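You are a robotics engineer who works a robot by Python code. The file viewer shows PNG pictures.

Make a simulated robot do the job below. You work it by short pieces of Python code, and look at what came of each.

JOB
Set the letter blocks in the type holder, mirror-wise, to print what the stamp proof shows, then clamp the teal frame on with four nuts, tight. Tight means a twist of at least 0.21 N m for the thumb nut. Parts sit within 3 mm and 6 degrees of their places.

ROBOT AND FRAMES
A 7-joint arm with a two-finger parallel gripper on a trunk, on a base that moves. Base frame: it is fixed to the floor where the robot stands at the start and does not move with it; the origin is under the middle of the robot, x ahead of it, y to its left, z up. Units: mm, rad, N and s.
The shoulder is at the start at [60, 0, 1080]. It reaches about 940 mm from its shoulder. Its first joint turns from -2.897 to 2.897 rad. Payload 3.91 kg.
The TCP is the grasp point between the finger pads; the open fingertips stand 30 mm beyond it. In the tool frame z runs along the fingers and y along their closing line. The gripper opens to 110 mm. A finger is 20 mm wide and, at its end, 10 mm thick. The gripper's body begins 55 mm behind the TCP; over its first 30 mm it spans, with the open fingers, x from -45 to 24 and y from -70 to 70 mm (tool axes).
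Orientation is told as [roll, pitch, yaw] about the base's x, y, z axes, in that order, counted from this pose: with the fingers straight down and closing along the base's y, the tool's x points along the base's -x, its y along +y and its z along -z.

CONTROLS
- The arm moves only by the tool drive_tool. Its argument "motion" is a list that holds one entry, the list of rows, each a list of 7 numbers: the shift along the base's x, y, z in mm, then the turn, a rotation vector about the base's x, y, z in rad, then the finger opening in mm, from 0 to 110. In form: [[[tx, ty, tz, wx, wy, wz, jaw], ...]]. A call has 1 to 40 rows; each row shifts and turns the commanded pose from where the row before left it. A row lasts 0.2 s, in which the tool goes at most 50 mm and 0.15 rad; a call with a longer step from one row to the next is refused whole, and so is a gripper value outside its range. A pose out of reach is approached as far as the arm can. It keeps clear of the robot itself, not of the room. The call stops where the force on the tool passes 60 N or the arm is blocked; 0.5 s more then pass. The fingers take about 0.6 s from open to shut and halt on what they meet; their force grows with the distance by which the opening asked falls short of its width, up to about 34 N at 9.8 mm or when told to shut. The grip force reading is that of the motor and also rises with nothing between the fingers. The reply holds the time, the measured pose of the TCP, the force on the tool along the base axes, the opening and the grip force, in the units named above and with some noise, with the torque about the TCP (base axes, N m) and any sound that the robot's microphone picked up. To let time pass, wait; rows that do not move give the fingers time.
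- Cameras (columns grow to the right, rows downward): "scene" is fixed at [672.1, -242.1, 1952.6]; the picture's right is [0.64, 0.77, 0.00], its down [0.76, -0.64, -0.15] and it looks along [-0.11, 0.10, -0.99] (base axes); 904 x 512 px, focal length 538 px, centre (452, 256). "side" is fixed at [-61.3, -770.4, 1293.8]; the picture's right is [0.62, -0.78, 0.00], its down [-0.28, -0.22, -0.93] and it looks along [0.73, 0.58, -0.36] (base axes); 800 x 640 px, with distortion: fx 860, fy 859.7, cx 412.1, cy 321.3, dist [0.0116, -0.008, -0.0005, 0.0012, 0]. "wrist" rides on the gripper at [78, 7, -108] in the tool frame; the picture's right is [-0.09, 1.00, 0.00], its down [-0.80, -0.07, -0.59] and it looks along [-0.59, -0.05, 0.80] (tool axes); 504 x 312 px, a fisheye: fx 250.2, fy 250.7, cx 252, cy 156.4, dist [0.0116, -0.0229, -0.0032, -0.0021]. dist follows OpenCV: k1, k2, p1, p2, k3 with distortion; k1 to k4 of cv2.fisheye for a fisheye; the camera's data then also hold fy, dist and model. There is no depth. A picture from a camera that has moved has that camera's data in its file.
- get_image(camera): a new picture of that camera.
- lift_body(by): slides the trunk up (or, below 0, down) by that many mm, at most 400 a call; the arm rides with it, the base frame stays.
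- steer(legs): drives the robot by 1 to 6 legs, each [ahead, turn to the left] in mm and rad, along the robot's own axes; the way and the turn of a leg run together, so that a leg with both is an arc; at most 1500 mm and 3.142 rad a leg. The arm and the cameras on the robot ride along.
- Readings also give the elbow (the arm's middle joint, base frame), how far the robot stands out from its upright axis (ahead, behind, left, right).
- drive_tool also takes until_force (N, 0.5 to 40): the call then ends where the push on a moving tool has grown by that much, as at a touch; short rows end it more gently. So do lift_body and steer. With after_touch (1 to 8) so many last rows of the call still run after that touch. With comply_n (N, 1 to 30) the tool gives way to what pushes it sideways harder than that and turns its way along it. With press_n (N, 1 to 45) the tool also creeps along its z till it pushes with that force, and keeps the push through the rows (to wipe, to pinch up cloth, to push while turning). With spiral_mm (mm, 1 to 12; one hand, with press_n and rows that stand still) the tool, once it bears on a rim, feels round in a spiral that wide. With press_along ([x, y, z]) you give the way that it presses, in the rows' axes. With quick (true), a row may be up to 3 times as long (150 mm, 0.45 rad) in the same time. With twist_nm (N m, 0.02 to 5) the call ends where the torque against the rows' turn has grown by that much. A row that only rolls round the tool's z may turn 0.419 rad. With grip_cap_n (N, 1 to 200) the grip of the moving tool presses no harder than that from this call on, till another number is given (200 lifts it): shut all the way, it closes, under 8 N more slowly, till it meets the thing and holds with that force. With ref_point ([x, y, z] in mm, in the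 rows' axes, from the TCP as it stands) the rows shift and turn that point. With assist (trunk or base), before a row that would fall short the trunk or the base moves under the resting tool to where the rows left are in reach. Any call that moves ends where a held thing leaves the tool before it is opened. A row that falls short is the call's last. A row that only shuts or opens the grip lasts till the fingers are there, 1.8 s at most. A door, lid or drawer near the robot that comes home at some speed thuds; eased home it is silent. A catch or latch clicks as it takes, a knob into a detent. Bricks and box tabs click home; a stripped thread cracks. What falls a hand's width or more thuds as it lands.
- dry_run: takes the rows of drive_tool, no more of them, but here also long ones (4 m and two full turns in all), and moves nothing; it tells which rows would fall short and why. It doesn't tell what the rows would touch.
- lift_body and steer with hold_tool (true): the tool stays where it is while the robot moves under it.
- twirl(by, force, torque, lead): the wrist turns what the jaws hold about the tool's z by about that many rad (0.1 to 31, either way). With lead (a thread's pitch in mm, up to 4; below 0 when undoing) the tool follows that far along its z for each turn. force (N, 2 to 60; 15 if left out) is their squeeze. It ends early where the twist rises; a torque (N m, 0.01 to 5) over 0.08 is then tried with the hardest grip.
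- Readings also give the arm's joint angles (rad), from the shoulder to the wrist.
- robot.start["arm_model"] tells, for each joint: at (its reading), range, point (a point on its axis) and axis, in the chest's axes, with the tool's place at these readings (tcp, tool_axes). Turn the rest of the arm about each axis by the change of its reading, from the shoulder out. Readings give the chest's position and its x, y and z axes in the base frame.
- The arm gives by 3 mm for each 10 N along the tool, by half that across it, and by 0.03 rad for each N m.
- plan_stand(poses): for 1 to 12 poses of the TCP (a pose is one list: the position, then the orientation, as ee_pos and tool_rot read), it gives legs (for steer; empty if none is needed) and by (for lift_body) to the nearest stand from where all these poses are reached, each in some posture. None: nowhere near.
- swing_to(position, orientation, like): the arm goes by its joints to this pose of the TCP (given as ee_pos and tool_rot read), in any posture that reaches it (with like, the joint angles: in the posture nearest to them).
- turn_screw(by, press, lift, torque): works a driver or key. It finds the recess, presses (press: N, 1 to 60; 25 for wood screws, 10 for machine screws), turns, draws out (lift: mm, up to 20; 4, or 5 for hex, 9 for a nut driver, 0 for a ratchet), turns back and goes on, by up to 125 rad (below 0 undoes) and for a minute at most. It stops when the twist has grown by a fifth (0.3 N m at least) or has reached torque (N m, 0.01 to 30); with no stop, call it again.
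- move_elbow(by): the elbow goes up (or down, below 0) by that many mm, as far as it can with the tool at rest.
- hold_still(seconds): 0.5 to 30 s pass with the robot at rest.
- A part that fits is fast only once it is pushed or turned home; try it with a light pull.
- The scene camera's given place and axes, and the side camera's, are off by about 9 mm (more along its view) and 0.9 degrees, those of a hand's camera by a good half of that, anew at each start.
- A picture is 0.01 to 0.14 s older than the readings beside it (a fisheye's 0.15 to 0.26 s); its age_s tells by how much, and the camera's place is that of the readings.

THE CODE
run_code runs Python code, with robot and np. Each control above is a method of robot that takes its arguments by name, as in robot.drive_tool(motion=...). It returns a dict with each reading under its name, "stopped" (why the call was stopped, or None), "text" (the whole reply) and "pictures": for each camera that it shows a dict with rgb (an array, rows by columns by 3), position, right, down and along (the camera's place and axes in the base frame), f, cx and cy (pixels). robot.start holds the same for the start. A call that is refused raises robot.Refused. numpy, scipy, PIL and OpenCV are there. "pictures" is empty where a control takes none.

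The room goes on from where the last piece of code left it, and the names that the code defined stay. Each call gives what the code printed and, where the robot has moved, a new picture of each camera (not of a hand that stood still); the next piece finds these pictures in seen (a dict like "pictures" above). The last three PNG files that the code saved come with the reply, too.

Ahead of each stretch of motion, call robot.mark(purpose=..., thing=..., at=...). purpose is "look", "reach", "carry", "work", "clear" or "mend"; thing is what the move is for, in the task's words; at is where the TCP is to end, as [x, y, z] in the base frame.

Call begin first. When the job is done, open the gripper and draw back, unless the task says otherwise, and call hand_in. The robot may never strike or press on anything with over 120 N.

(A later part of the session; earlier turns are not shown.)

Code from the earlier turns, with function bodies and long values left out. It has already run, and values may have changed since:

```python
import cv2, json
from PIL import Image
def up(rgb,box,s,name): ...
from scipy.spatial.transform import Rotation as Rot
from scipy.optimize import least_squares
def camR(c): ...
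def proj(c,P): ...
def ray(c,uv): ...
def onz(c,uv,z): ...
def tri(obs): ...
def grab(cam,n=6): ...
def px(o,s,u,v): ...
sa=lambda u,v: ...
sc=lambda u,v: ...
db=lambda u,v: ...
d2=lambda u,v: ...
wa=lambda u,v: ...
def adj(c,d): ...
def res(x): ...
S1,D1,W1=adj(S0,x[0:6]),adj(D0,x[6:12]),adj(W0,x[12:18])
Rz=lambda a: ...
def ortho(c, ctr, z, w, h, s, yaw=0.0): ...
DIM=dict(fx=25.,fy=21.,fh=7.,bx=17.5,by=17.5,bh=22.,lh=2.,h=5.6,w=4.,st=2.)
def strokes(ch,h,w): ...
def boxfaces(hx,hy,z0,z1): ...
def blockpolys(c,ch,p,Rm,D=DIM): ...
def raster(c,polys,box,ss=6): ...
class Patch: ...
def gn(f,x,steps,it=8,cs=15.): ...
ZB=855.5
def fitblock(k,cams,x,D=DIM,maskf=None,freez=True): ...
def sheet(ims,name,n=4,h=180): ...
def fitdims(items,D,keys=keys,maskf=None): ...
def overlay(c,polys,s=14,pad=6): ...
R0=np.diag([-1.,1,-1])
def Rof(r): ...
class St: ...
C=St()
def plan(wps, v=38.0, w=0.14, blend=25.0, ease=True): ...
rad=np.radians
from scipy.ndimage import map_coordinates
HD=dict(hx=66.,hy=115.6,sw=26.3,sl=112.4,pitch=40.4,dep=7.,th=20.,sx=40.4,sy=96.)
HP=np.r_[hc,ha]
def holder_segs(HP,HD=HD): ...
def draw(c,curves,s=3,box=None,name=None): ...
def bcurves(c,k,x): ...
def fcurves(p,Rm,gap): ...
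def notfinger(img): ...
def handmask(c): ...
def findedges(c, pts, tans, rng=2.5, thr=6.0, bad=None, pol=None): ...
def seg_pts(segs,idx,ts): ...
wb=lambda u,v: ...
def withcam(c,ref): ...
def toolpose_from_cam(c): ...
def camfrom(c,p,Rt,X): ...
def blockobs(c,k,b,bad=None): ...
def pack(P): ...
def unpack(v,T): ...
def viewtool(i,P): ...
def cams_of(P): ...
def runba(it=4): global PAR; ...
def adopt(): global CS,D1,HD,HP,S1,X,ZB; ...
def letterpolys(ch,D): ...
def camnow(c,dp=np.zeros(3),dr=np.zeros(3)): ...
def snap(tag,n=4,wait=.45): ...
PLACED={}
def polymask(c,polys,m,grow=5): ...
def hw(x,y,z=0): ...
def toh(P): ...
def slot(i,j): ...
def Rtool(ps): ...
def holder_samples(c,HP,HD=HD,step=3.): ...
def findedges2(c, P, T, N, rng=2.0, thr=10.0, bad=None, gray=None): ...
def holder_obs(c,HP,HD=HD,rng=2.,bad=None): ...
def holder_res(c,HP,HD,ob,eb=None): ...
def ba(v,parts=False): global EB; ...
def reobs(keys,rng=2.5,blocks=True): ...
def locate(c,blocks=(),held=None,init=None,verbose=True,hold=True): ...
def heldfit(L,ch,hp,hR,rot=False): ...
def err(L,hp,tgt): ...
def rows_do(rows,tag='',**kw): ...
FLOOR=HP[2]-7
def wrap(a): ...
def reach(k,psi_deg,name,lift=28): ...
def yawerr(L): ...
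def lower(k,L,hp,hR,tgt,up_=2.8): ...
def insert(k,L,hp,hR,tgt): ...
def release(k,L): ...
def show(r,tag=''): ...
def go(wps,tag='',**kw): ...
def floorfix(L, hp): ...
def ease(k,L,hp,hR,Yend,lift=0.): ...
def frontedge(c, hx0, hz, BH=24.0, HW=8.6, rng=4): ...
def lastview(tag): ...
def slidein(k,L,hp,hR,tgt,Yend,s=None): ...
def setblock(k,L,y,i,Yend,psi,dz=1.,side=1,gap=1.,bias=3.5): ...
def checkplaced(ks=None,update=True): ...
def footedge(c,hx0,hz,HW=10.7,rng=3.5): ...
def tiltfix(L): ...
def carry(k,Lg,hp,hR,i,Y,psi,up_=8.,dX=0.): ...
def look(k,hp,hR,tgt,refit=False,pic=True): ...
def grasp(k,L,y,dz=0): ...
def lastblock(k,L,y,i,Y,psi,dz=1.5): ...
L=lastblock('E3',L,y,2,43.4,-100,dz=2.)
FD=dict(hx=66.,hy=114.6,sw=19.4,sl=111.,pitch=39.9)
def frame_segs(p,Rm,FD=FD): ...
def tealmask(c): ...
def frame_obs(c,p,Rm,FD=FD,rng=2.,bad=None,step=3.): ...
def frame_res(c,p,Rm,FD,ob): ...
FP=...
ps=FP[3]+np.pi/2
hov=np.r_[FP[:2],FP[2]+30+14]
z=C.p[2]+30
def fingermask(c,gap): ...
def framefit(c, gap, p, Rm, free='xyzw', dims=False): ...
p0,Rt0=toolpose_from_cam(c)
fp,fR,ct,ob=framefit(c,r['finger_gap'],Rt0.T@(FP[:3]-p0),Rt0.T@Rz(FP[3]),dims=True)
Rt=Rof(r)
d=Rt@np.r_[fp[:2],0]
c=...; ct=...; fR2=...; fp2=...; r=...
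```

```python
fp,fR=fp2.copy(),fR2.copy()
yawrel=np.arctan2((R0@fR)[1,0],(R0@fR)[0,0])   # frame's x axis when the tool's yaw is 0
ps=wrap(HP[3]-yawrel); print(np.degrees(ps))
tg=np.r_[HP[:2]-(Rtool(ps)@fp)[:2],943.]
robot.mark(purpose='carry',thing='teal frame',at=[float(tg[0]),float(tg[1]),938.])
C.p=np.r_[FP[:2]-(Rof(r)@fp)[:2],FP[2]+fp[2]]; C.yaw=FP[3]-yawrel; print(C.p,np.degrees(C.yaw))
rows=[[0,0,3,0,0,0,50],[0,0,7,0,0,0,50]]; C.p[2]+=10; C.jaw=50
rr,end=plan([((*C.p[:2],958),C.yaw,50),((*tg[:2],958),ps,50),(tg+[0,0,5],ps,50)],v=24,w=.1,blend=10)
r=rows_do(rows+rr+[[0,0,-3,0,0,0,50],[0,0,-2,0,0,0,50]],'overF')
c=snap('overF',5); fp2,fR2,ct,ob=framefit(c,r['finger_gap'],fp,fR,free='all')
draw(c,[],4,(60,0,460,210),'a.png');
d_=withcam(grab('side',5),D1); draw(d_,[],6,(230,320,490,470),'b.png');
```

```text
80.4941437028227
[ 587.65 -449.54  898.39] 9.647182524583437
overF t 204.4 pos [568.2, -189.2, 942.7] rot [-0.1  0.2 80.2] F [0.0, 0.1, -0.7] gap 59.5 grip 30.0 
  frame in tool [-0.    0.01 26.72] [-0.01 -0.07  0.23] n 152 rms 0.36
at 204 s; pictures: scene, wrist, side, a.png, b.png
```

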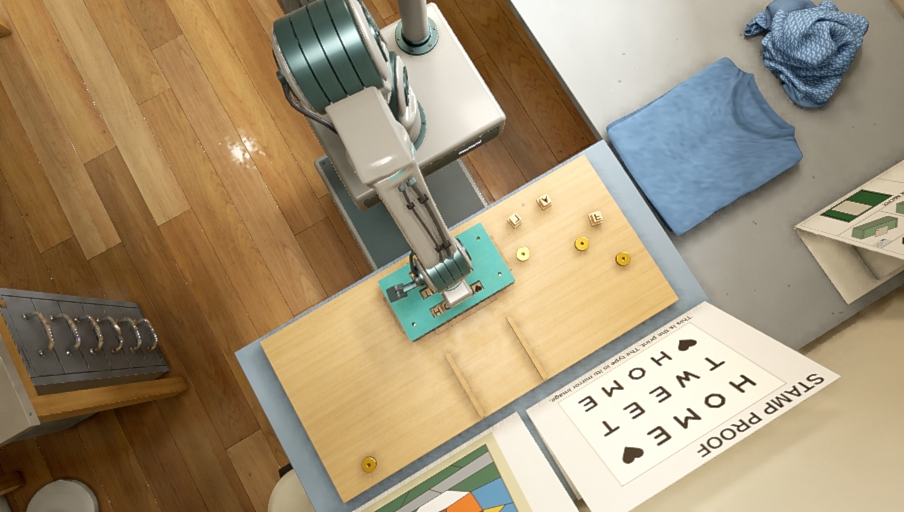

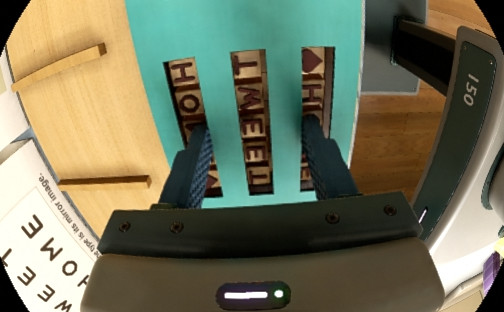

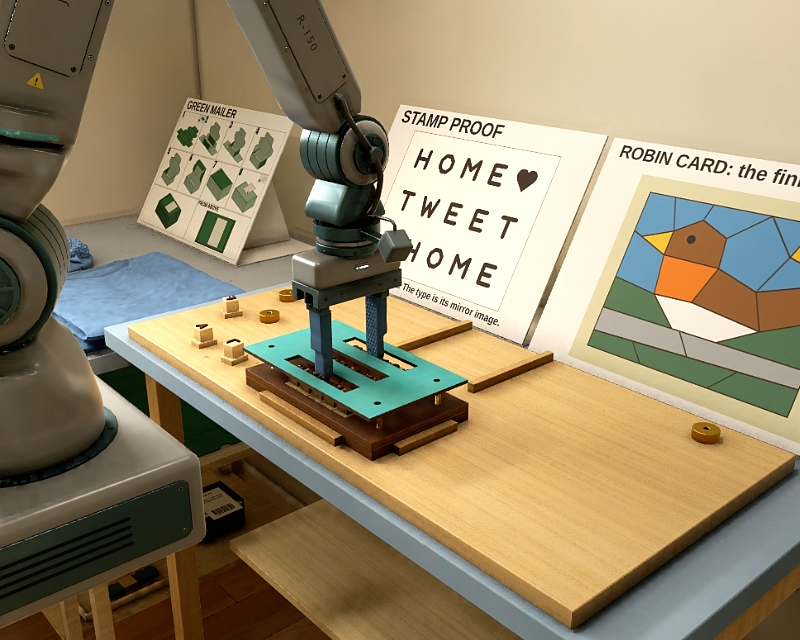

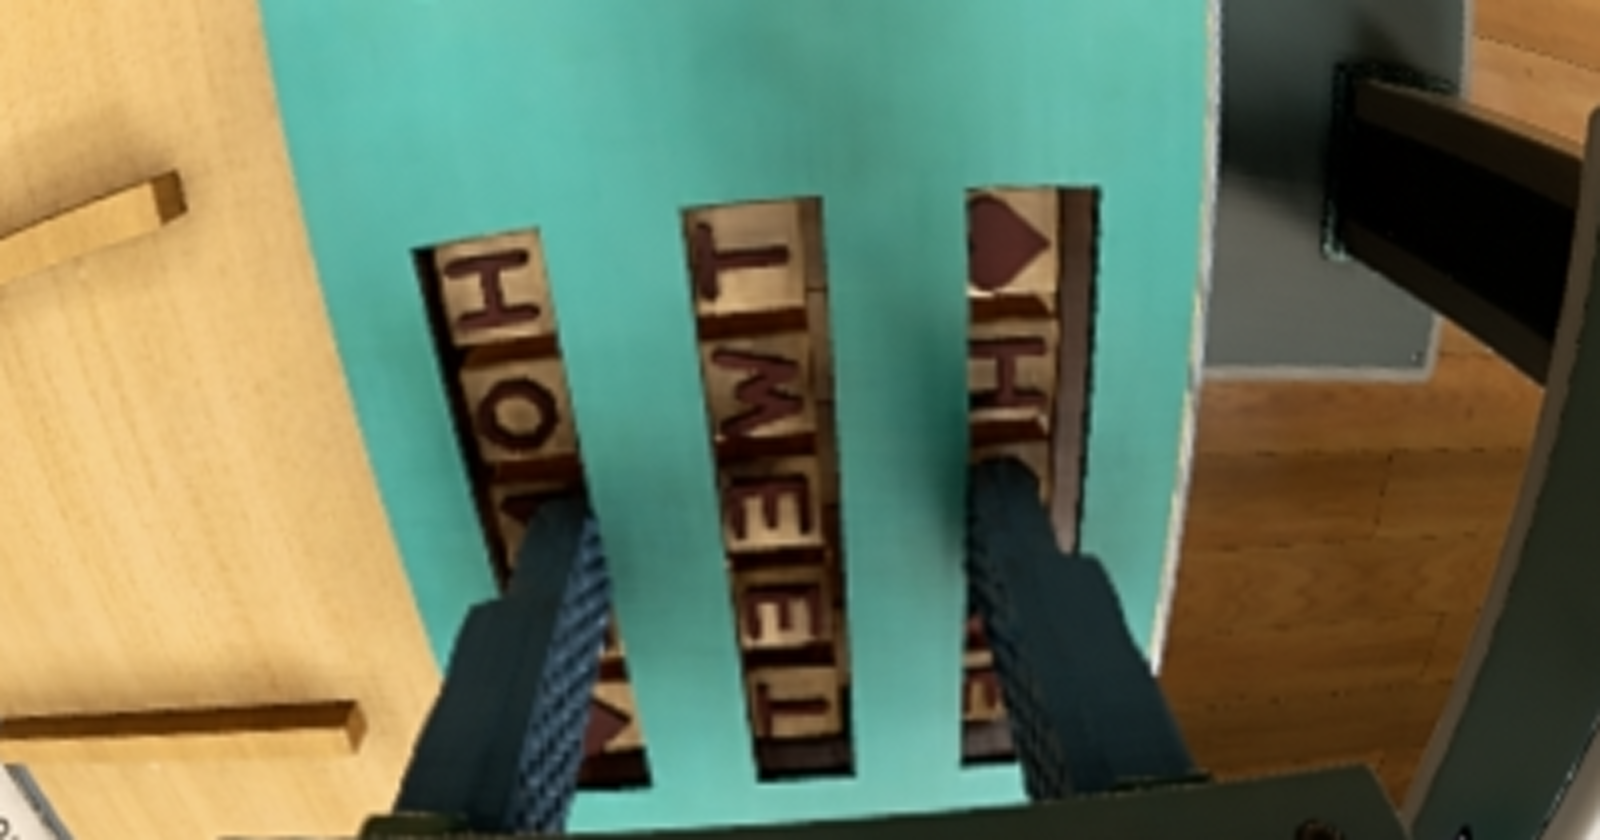

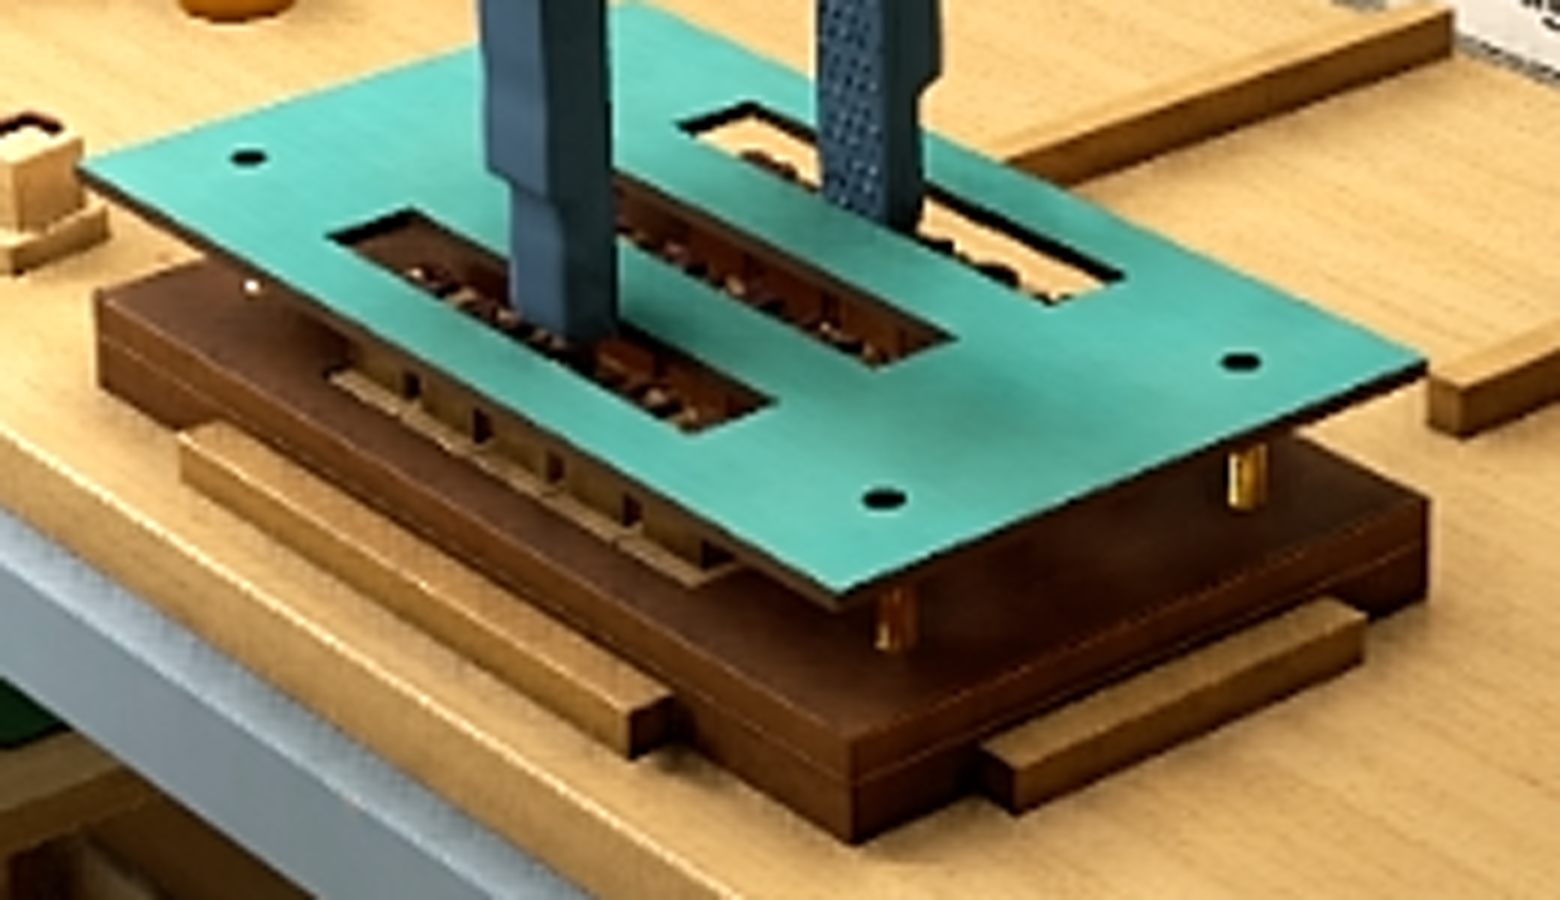

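```python
def frame_world(p,Rm,pic=None):
    s_=withcam(grab('scene',6),S1); d_=withcam(grab('side',6),D1); cs=(s_,d_); bads=[]
    for c in cs:
        t=tealmask(c); t=cv2.morphologyEx(t.astype(np.uint8),cv2.MORPH_OPEN,np.ones((2,2),np.uint8))
        i=c['rgb'].astype(int); warm=(i[...,0]>i[...,2]+12)|(i.max(2)<45)
        other=cv2.morphologyEx((~warm&~(t>0)).astype(np.uint8),cv2.MORPH_OPEN,np.ones((3,3),np.uint8))
        bads.append(~(cv2.dilate(t,np.ones((5,5),np.uint8))>0)|(cv2.dilate(other,np.ones((5,5),np.uint8))>0))
    for rng in (3,1.5,1.2):
        obs=[frame_obs(c,p,Rm,FD,rng,b,step=2.) for c,b in zip(cs,bads)]
        s=least_squares(lambda y:np.concatenate([frame_res(c,p+y[:3],Rot.from_rotvec(y[3:]).as_matrix()@Rm,FD,ob)/.2 for c,ob in zip(cs,obs)]+[y[3:5]/.004]),np.zeros(6),loss='cauchy',x_scale='jac')
        p=p+s.x[:3]; Rm=Rot.from_rotvec(s.x[3:]).as_matrix()@Rm
    e=np.degrees(Rot.from_matrix(Rz(-HP[3])@Rm).as_rotvec())
    print('  fixed cams: frame top in holder',toh(p),'rot',e,'n',[len(o[0]) for o in obs],'rms',round(float(np.median(np.abs(s.fun))*.2*1.5),2))
    if pic:
        cur=[[u,v] for k,n,u,v in frame_segs(p,Rm)]
        Image.fromarray(np.vstack([draw(s_,cur,6,(320,215,580,345)),draw(d_,cur,6,(230,310,490,460))])).save(pic)
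    return p,Rm
for k,Y in [('H1',-44.7),('O1',-22.7),('M2',-.7),('E4',21.8),('V1',45.0)]: PLACED[k][:2]=hw(HD['pitch'],Y)[:2]
for k,Y in [('T2',-44.7),('W',-22.7),('E1',-.6),('E2',21.4),('T1',44.5)]: PLACED[k][:2]=hw(0,Y)[:2]
for k,Y in [('V2',-44.8),('H2',-22.6),('O2',-.5),('M1',21.5),('E3',44.)]: PLACED[k][:2]=hw(-HD['pitch'],Y)[:2]
def letters_in_windows(c,fp,fR,pw,Rw,gap,ks=('H1','O1','T2','W','E1','E2','T1','H2')):
    Rt=Rw@fR.T; pt=pw-Rt@fp; cc=camfrom(c,pt,Rt,X); bad=fingermask(c,gap)|(cv2.dilate(tealmask(c).astype(np.uint8),np.ones((3,3),np.uint8))>0); out=[]
    for k in ks:
        b=PLACED[k]
        pl=lambda y:[(l,V) for l,V in blockpolys(cc,k[0],np.r_[y[:2],FLOOR],Rz(HP[3]),dict(DIM,bh=24.,lh=2.,bx=17.,by=15.)) if l>=10]
        pa=Patch(cc,pl(b),pad=0); x0,y0,x1,y1=pa.box; pa2=Patch(cc,pl(b),pad=0,maskf=lambda im:~bad[y0:y1,x0:x1])
        y,e=gn(lambda y:pa2.res(cc,pl(y)),b[:2],[.25,.25]); o=toh(np.r_[y,0])-toh(b[:3]); out.append((toh(b[:3])[0],toh(b[:3])[1],o[0],o[1]))
    out=np.array(out); print('  letters seen off by (across)',out[:,2],'(along)',out[:,3]); return out,cc
p0,Rt0=toolpose_from_cam(c)
pw,Rw=frame_world(p0+Rt0@fp2,Rt0@fR2,'b.png')
out,cc=letters_in_windows(c,fp2,fR2,pw,Rw,59.5)
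print('reading',toh(np.array(r['ee_pos'])+Rof(r)@fp2))
cur=[[u,v] for k,n,u,v in frame_segs(pw,Rw)]
for k in ('H1','O1','T2','W','E1','E2','T1','H2','V2'): cur+=[np.vstack([V,V[:1]]) for l,V in blockpolys(cc,k[0],PLACED[k][:3],Rz(HP[3]),dict(DIM,bh=24.,lh=2.,bx=18.,by=17.)) if l in (10,)]
draw(cc,cur,8,(150,35,350,205),'a.png');
```

```text
fixed cams: frame top in holder [-1.59 -0.22 27.74] rot [-0.03 -0.19 -0.15] n [252, 530] rms 0.12
  letters seen off by (across) [0.43 0.86 0.67 0.42 0.53 0.03 0.21 0.16] (along) [-0.19 -0.11 -0.44 -0.44 -0.48 -0.54 -0.58 -0.43]
reading [-1.95 -0.5  27.88]
at 204 s; pictures: b.png, a.png
```

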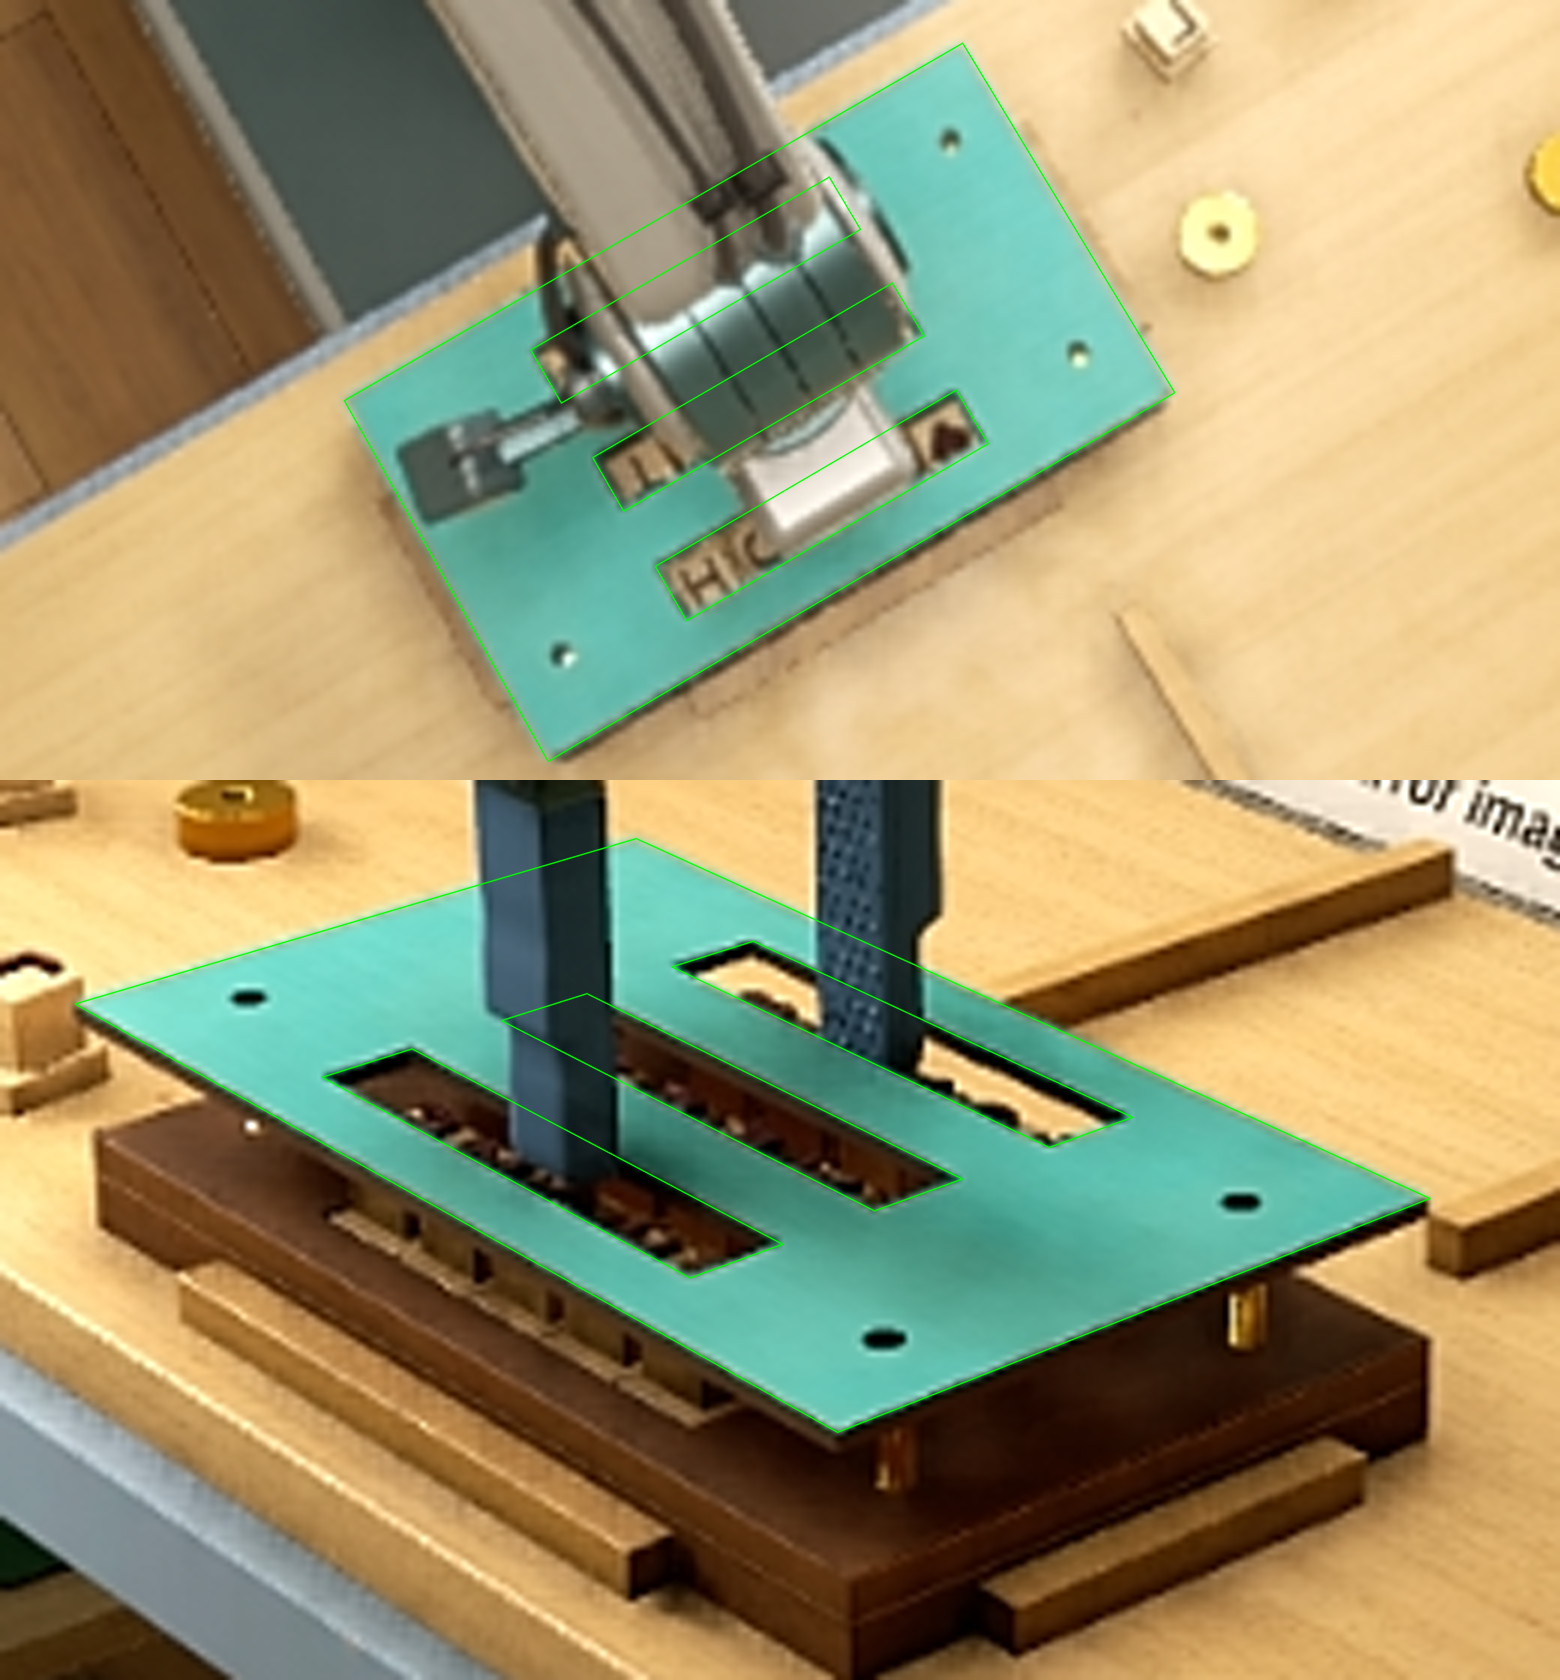

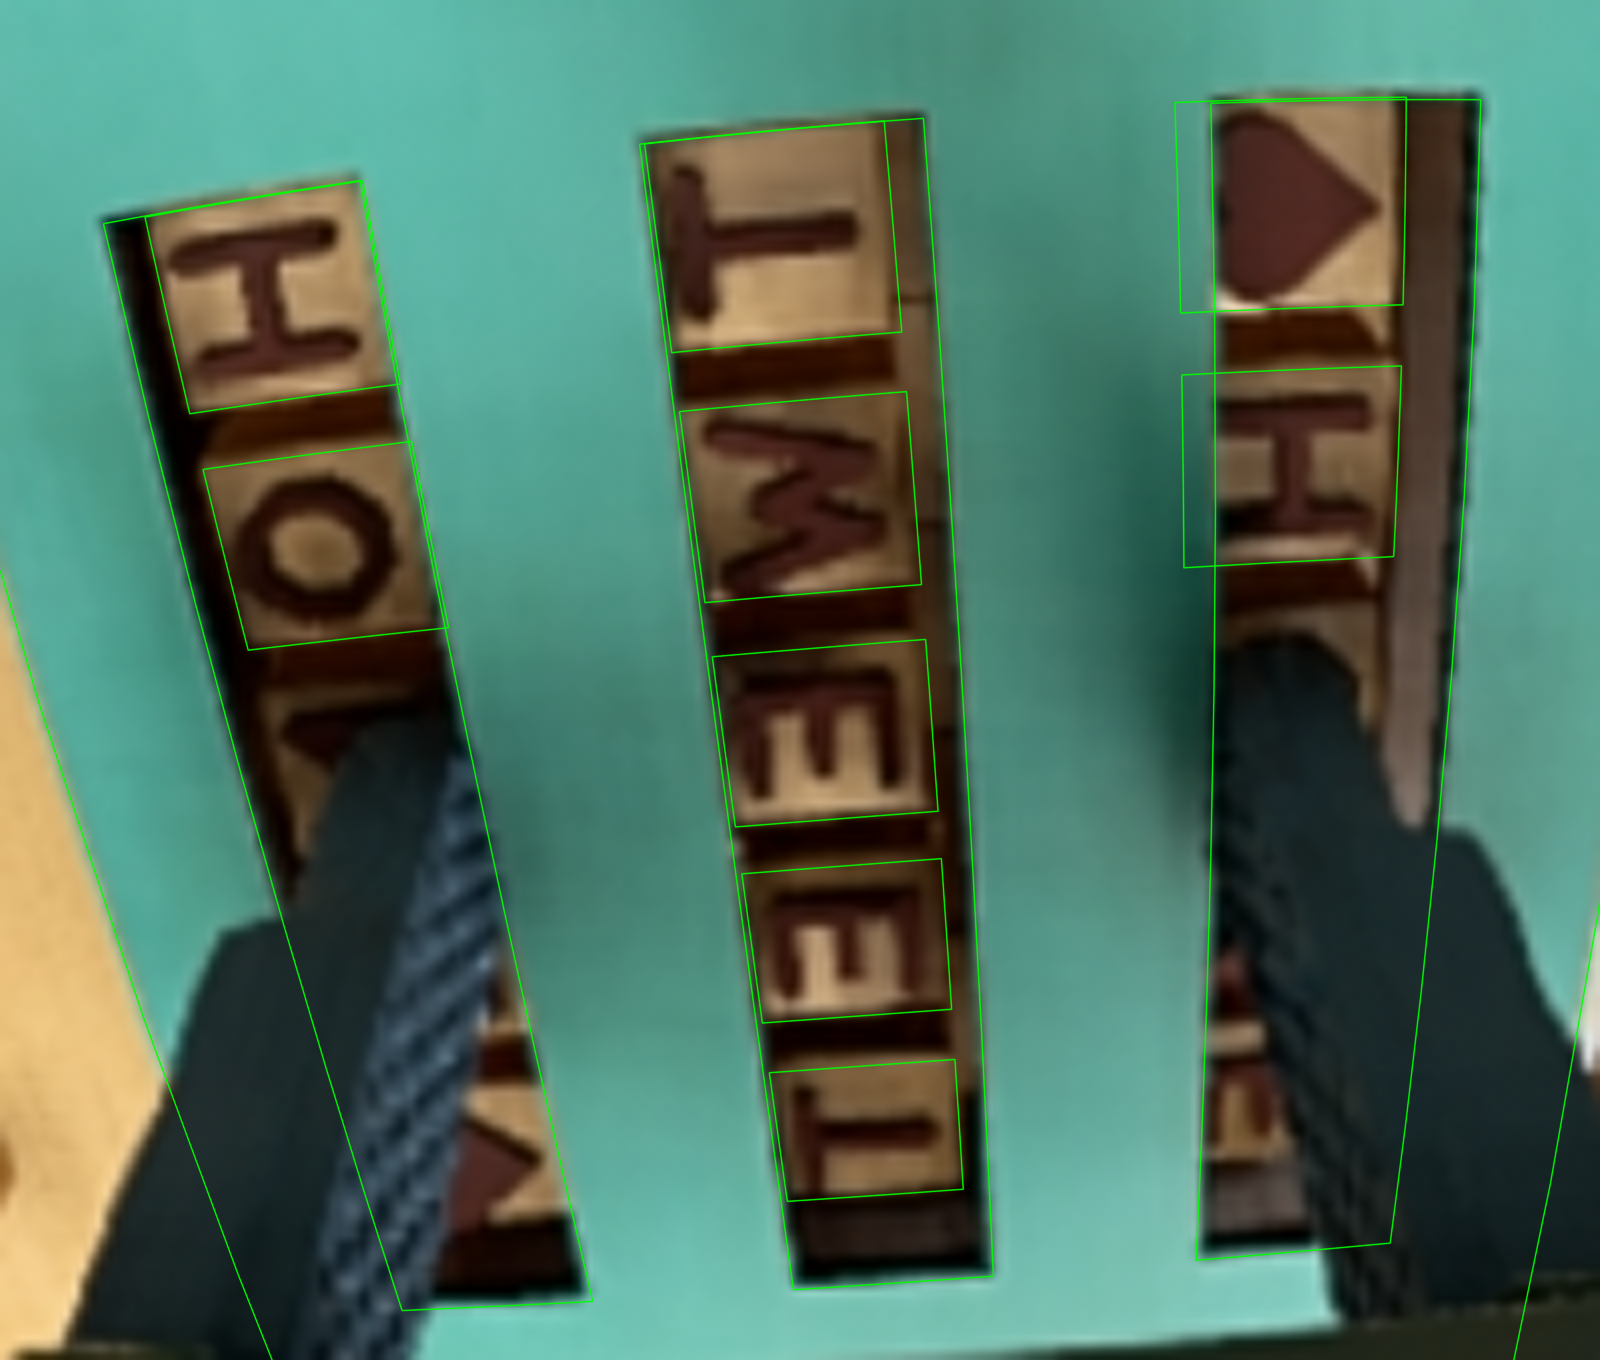

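```python
d=Rz(HP[3])@[1.85,.2,0]
r=rows_do([[d[0]*.6,d[1]*.6,-1,0,0,rad(.15),50],[d[0]*.4,d[1]*.4,-1.2,0,0,0,50],[0,0,-1.,0,0,0,50],[0,0,0,0,0,0,50]],'alignF',until_force=3)
c=snap('alignF',5); fp3=np.array([.5,-.03,26.6]); fR3=fR2
pw,Rw=frame_world(pw+d-[0,0,3.2],Rw)
out,cc=letters_in_windows(c,fp3,fR3,pw,Rw,59.5)
cur=[[u,v] for k,n,u,v in frame_segs(pw,Rw)]
Image.fromarray(np.hstack([draw(cc,cur,5,(150,35,350,205)),draw(cc,[],5,(150,35,350,205))])).save('a.png')
```

```text
alignF t 205.5 pos [569.8, -189.6, 938.7] rot [-0.1  0.2 80.2] F [0.5, -0.2, 0.0] gap 59.5 grip 30.3 
  fixed cams: frame top in holder [ 0.15 -0.33 24.69] rot [-0.02 -0.18 -0.14] n [289, 547] rms 0.14
  letters seen off by (across) [1.08 1.17 1.14 0.8  1.04 0.69 0.71 0.9 ] (along) [ 0.12  0.33 -0.09 -0.11 -0.18 -0.37  0.11 -0.03]
at 206 s; pictures: scene, wrist, side, a.png
```

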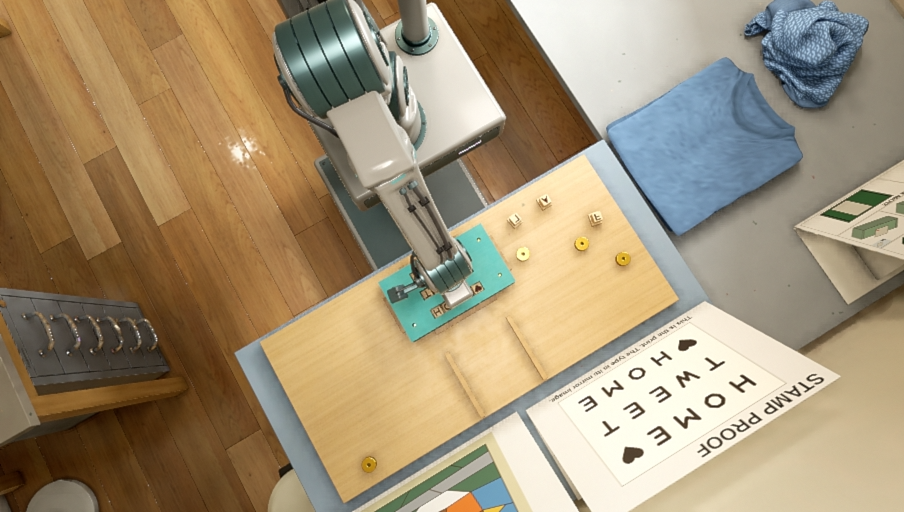

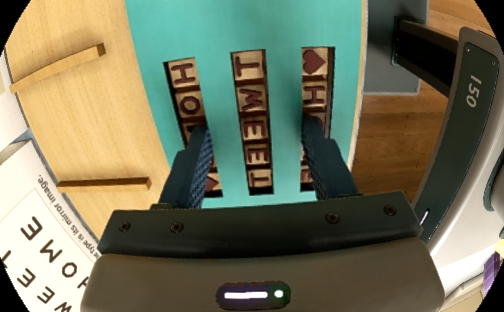

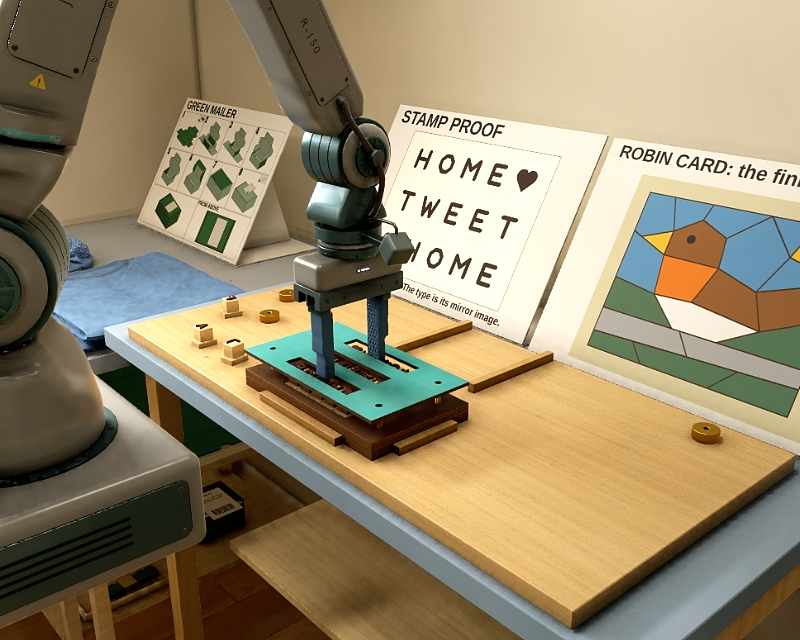

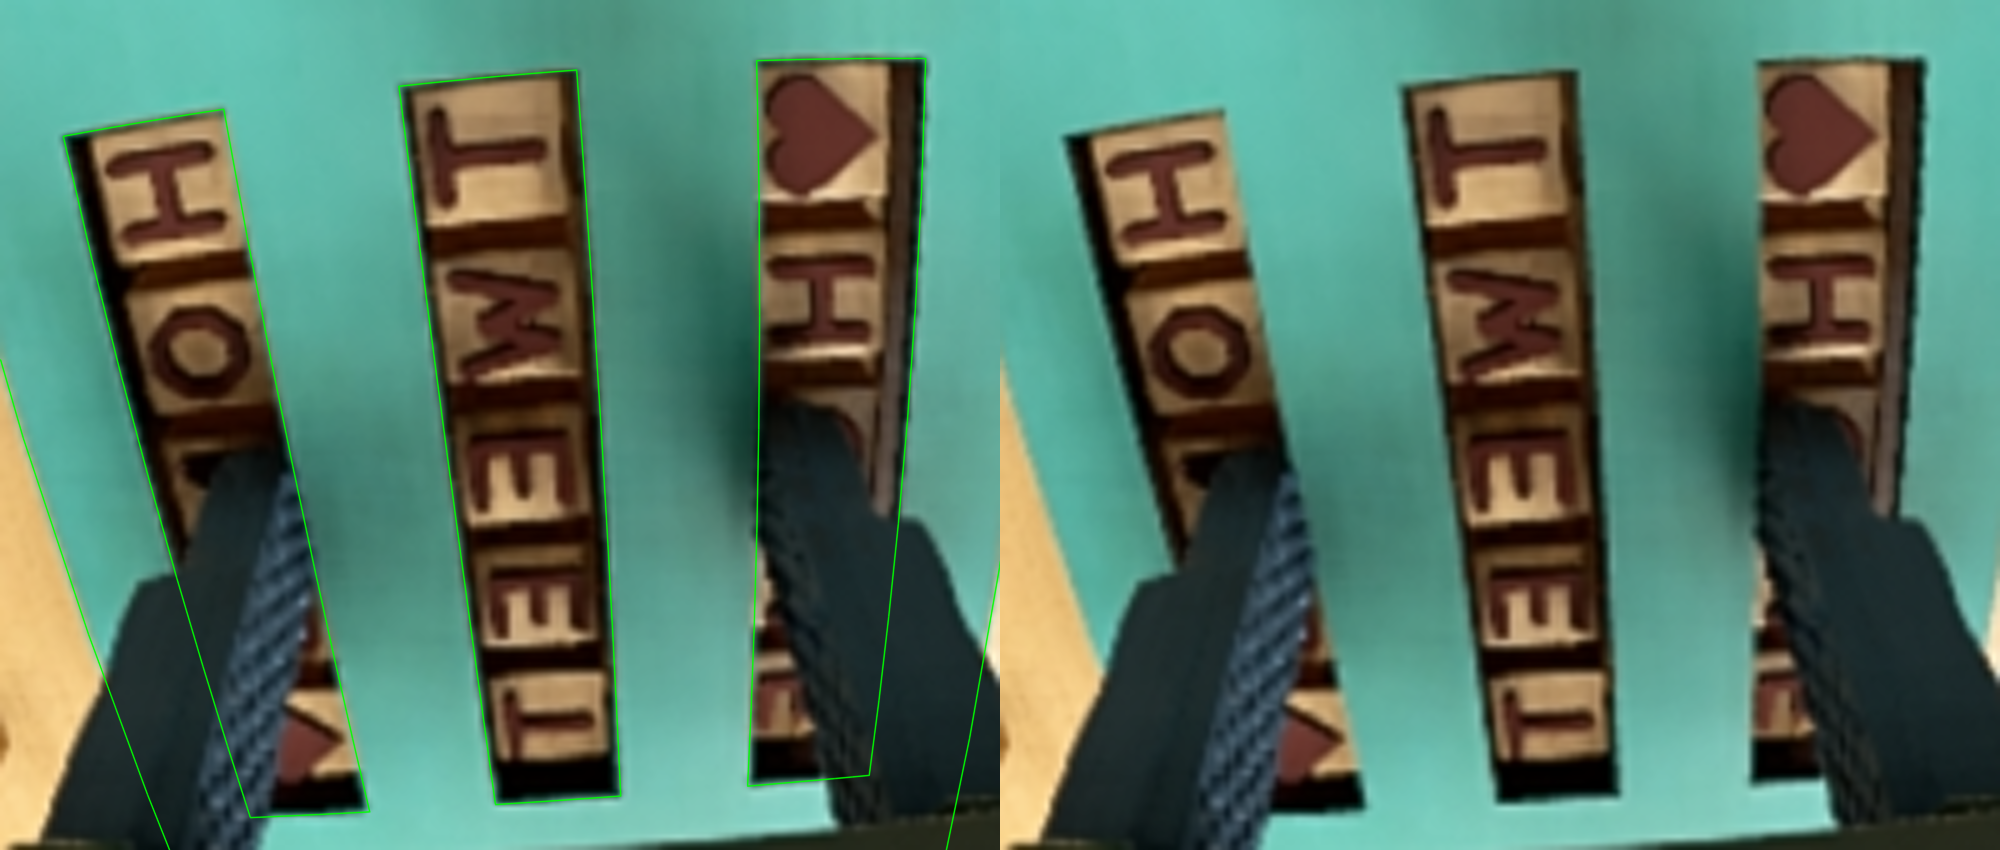

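```python
def gapcheck(n=12):
    c=grab('wrist',n); ct=camfrom(c,np.zeros(3),np.eye(3),X); g=c['rgb'].astype(float); lum=g@[.3,.59,.11]
    pwz=toh(pw)[2]; s=np.arange(-13,13.01,.05); res=[]
    def prof(Xc,Ys,dz,img):
        P=np.array([[Xc+a,y_,dz] for y_ in Ys for a in s])@fR3.T+fp3; q=proj(ct,P)
        return map_coordinates(img,[q[:,1],q[:,0]],order=3).reshape(len(Ys),-1).mean(0)
    def edge(p,lo,hi,sg):
        d=np.gradient(cv2.GaussianBlur(p[None],(0,0),3)[0])*sg; m=(s>lo)&(s<hi); return s[m][d[m].argmax()]
    for k in ('T2','W','E1','E2','T1','H1','O1','V2','H2'):
        b=toh(PLACED[k][:3]); Xc=round(b[0]/40)*FD['pitch']; Ys=b[1]+np.arange(-7,7.1,.5)
        top=prof(Xc,Ys,17-pwz,lum); win=prof(Xc,Ys,0,lum); let=prof(Xc,Ys,18.6-pwz,lum)
        w=(edge(win,-11.5,-8.5,-1),edge(win,8.5,11.5,1)); bd=(edge(top,-9.8,-7,1),edge(top,7.5,10.8,-1))
        print(k,'window',np.round(w,2),'body',np.round(bd,2),'body centre - window centre',round(np.mean(bd)-np.mean(w),2),'| letter',round(edge(let,-7.6,-4.5,-1),2),round(edge(let,6,8.8,1),2))
    L_=np.stack(np.meshgrid(np.arange(-14,14,1/12.),np.arange(-58,58,1/12.),indexing='ij'),-1)
    ims=[]
    for dz in (0,17-pwz):
        P=np.c_[-L_[...,0].ravel(),-L_[...,1].ravel(),np.full(L_[...,0].size,dz)]@fR3.T+fp3; m=proj(ct,P).reshape(L_.shape).astype(np.float32)
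        o=cv2.remap(np.clip((g/255)**.6*255,0,255).astype(np.uint8),m[...,0],m[...,1],cv2.INTER_CUBIC)
        for v in (-9.9,9.9): o[int((14+v)*12),::4]=(255,0,0)
        ims.append(o)
    Image.fromarray(np.vstack(ims)).save('a.png')
gapcheck()
```

```text
T2 window [-9.9  9.6] body [-7.7   9.25] body centre - window centre 0.93 | letter -6.15 7.75
W window [-9.9  9.8] body [-8.15  9.15] body centre - window centre 0.55 | letter -6.15 7.7
E1 window [-9.7   9.75] body [-8.15  9.25] body centre - window centre 0.53 | letter -6.3 7.75
E2 window [-9.8   9.65] body [-8.1   8.95] body centre - window centre 0.5 | letter -6.85 7.25
T1 window [-9.65  9.6 ] body [-8.25  8.95] body centre - window centre 0.38 | letter -6.65 7.05
H1 window [-10.15   9.7 ] body [-9.   9.4] body centre - window centre 0.43 | letter -6.1 7.4
O1 window [-9.9  9.8] body [-9.2   9.55] body centre - window centre 0.23 | letter -5.8 7.2
V2 window [-9.9  9.1] body [-7.7  9.5] body centre - window centre 1.3 | letter -6.05 8.0
H2 window [-9.95  8.85] body [-7.9   8.55] body centre - window centre 0.88 | letter -6.05 7.65
at 206 s; pictures: a.png
```

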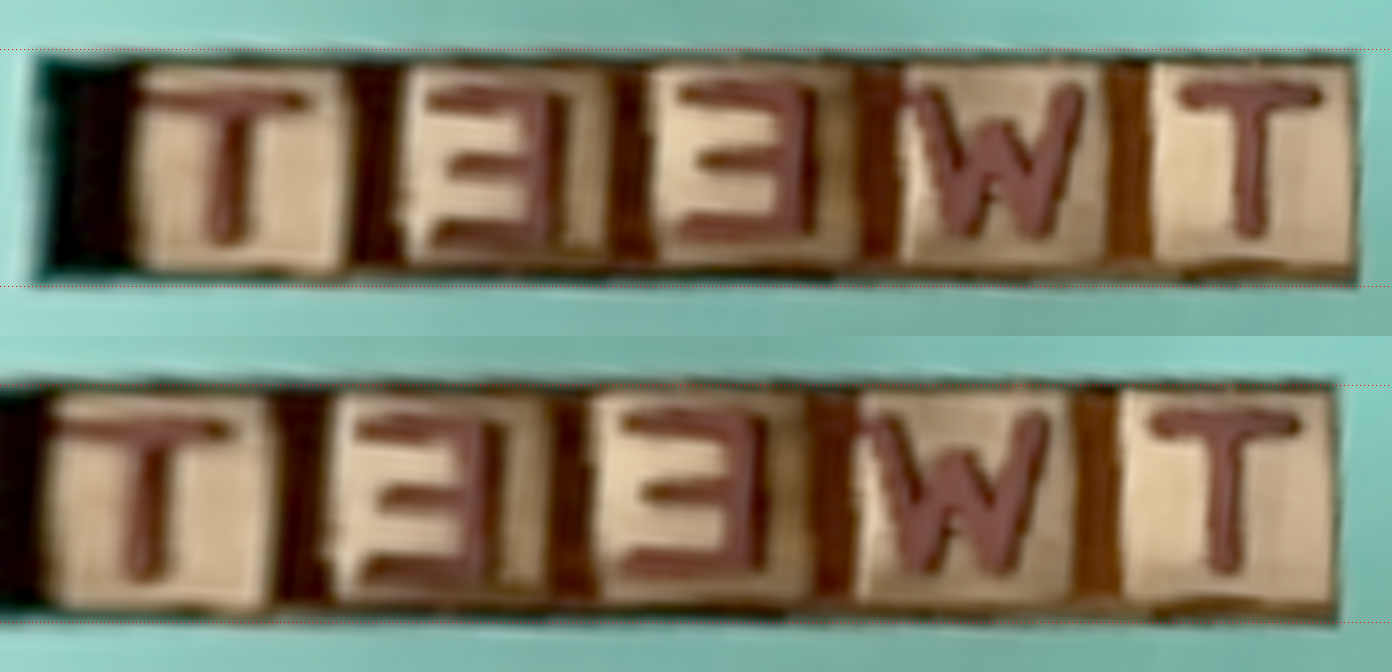

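```python
d=Rz(HP[3])@[.6,.15,0]
r=rows_do([[d[0],d[1],-.5,0,0,rad(.18),50],[0,0,-.8,0,0,0,50],[0,0,0,0,0,0,50]],'alignF',until_force=3)
c=snap('alignF',2)
pw,Rw=frame_world(pw+d-[0,0,1.3],Rw)
gapcheck()
```

```text
alignF t 206.7 pos [570.8, -189.6, 937.2] rot [-0.1  0.2 80.8] F [-0.5, -0.3, 0.3] gap 59.5 grip 29.7 STOP stopped in row 3: the force on the tool changed by as much as was asked; the commanded pose now lies on the row's line, as far along as the tool got
  fixed cams: frame top in holder [ 0.73 -0.53 22.83] rot [-0.02 -0.09  0.34] n [266, 555] rms 0.14
T2 window [-10.    9.5] body [-9.1   8.35] body centre - window centre -0.13 | letter -7.45 6.45
W window [-9.9   9.65] body [-8.75  8.25] body centre - window centre -0.13 | letter -7.6 6.3
E1 window [-9.75  9.65] body [-8.7  8.4] body centre - window centre -0.1 | letter -7.15 6.95
E2 window [-9.8   9.65] body [-8.6  8.1] body centre - window centre -0.18 | letter -7.45 6.55
T1 window [-9.7  9.6] body [-8.75  8.6 ] body centre - window centre -0.03 | letter -7.0 6.6
H1 window [-8.8  9.7] body [-8.85  8.05] body centre - window centre -0.85 | letter -7.6 6.1
O1 window [-9.85  9.8 ] body [-9.65  8.45] body centre - window centre -0.58 | letter -6.9 6.15
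V2 window [-9.9  9.8] body [-8.95  7.75] body centre - window centre -0.55 | letter -7.25 6.55
H2 window [-9.95  9.9 ] body [-9.  8.] body centre - window centre -0.48 | letter -7.0 6.4
at 207 s; pictures: scene, wrist, side, a.png
```

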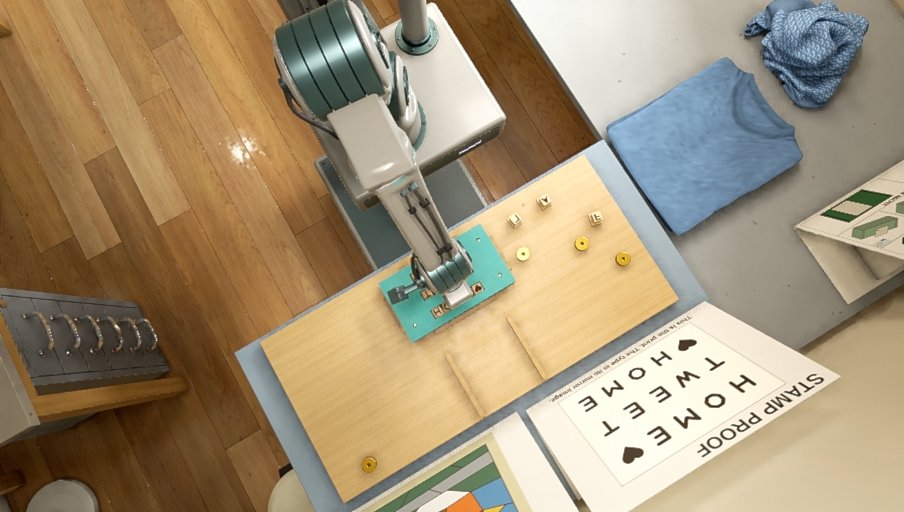

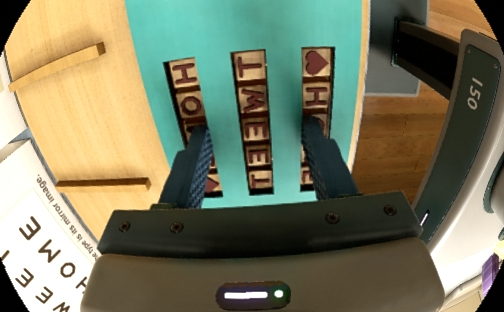

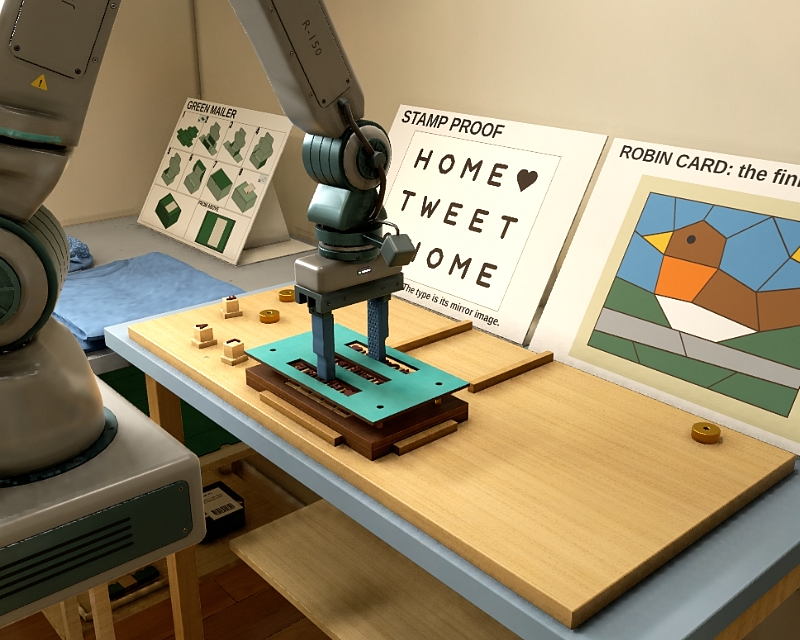

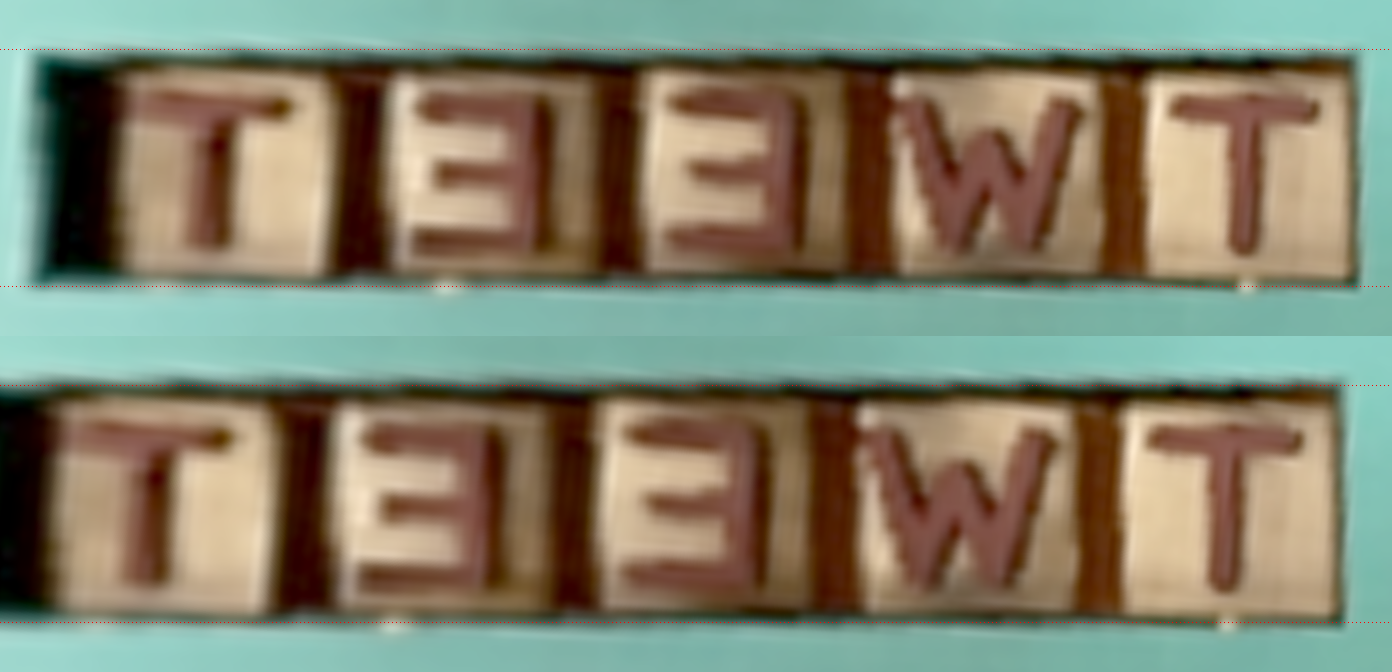

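```python
d=Rz(HP[3])@[-.3,.3,0]
r=rows_do([[d[0],d[1],.3,0,0,rad(-.3),50],[0,0,0,0,0,0,50]],'alignF')
c=snap('alignF',2)
pw,Rw=frame_world(pw+d,Rw)
gapcheck()
```

```text
alignF t 207.2 pos [568.7, -188.9, 937.6] rot [-0.2  0.2 80.8] F [1.4, -1.1, 0.2] gap 59.5 grip 30.0 
  fixed cams: frame top in holder [ 0.38 -0.38 22.9 ] rot [-0.03 -0.13  0.37] n [269, 556] rms 0.14
T2 window [-10.    9.5] body [-9.1  8.4] body centre - window centre -0.1 | letter -7.45 6.45
W window [-9.9   9.65] body [-8.75  8.3 ] body centre - window centre -0.1 | letter -7.6 6.4
E1 window [-9.75  9.65] body [-8.7   8.45] body centre - window centre -0.08 | letter -7.1 7.0
E2 window [-9.75  9.65] body [-8.6   8.15] body centre - window centre -0.18 | letter -7.4 6.6
T1 window [-9.7  9.6] body [-8.75  8.6 ] body centre - window centre -0.03 | letter -6.95 6.65
H1 window [-8.75  9.7 ] body [-8.85  8.05] body centre - window centre -0.88 | letter -7.55 6.15
O1 window [-9.85  9.8 ] body [-9.55  8.55] body centre - window centre -0.48 | letter -6.9 6.25
V2 window [-9.9  9.8] body [-8.95  7.75] body centre - window centre -0.55 | letter -7.2 6.55
H2 window [-9.95  9.9 ] body [-9.05  7.95] body centre - window centre -0.53 | letter -7.05 6.55
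at 207 s; pictures: scene, wrist, side, a.png
```

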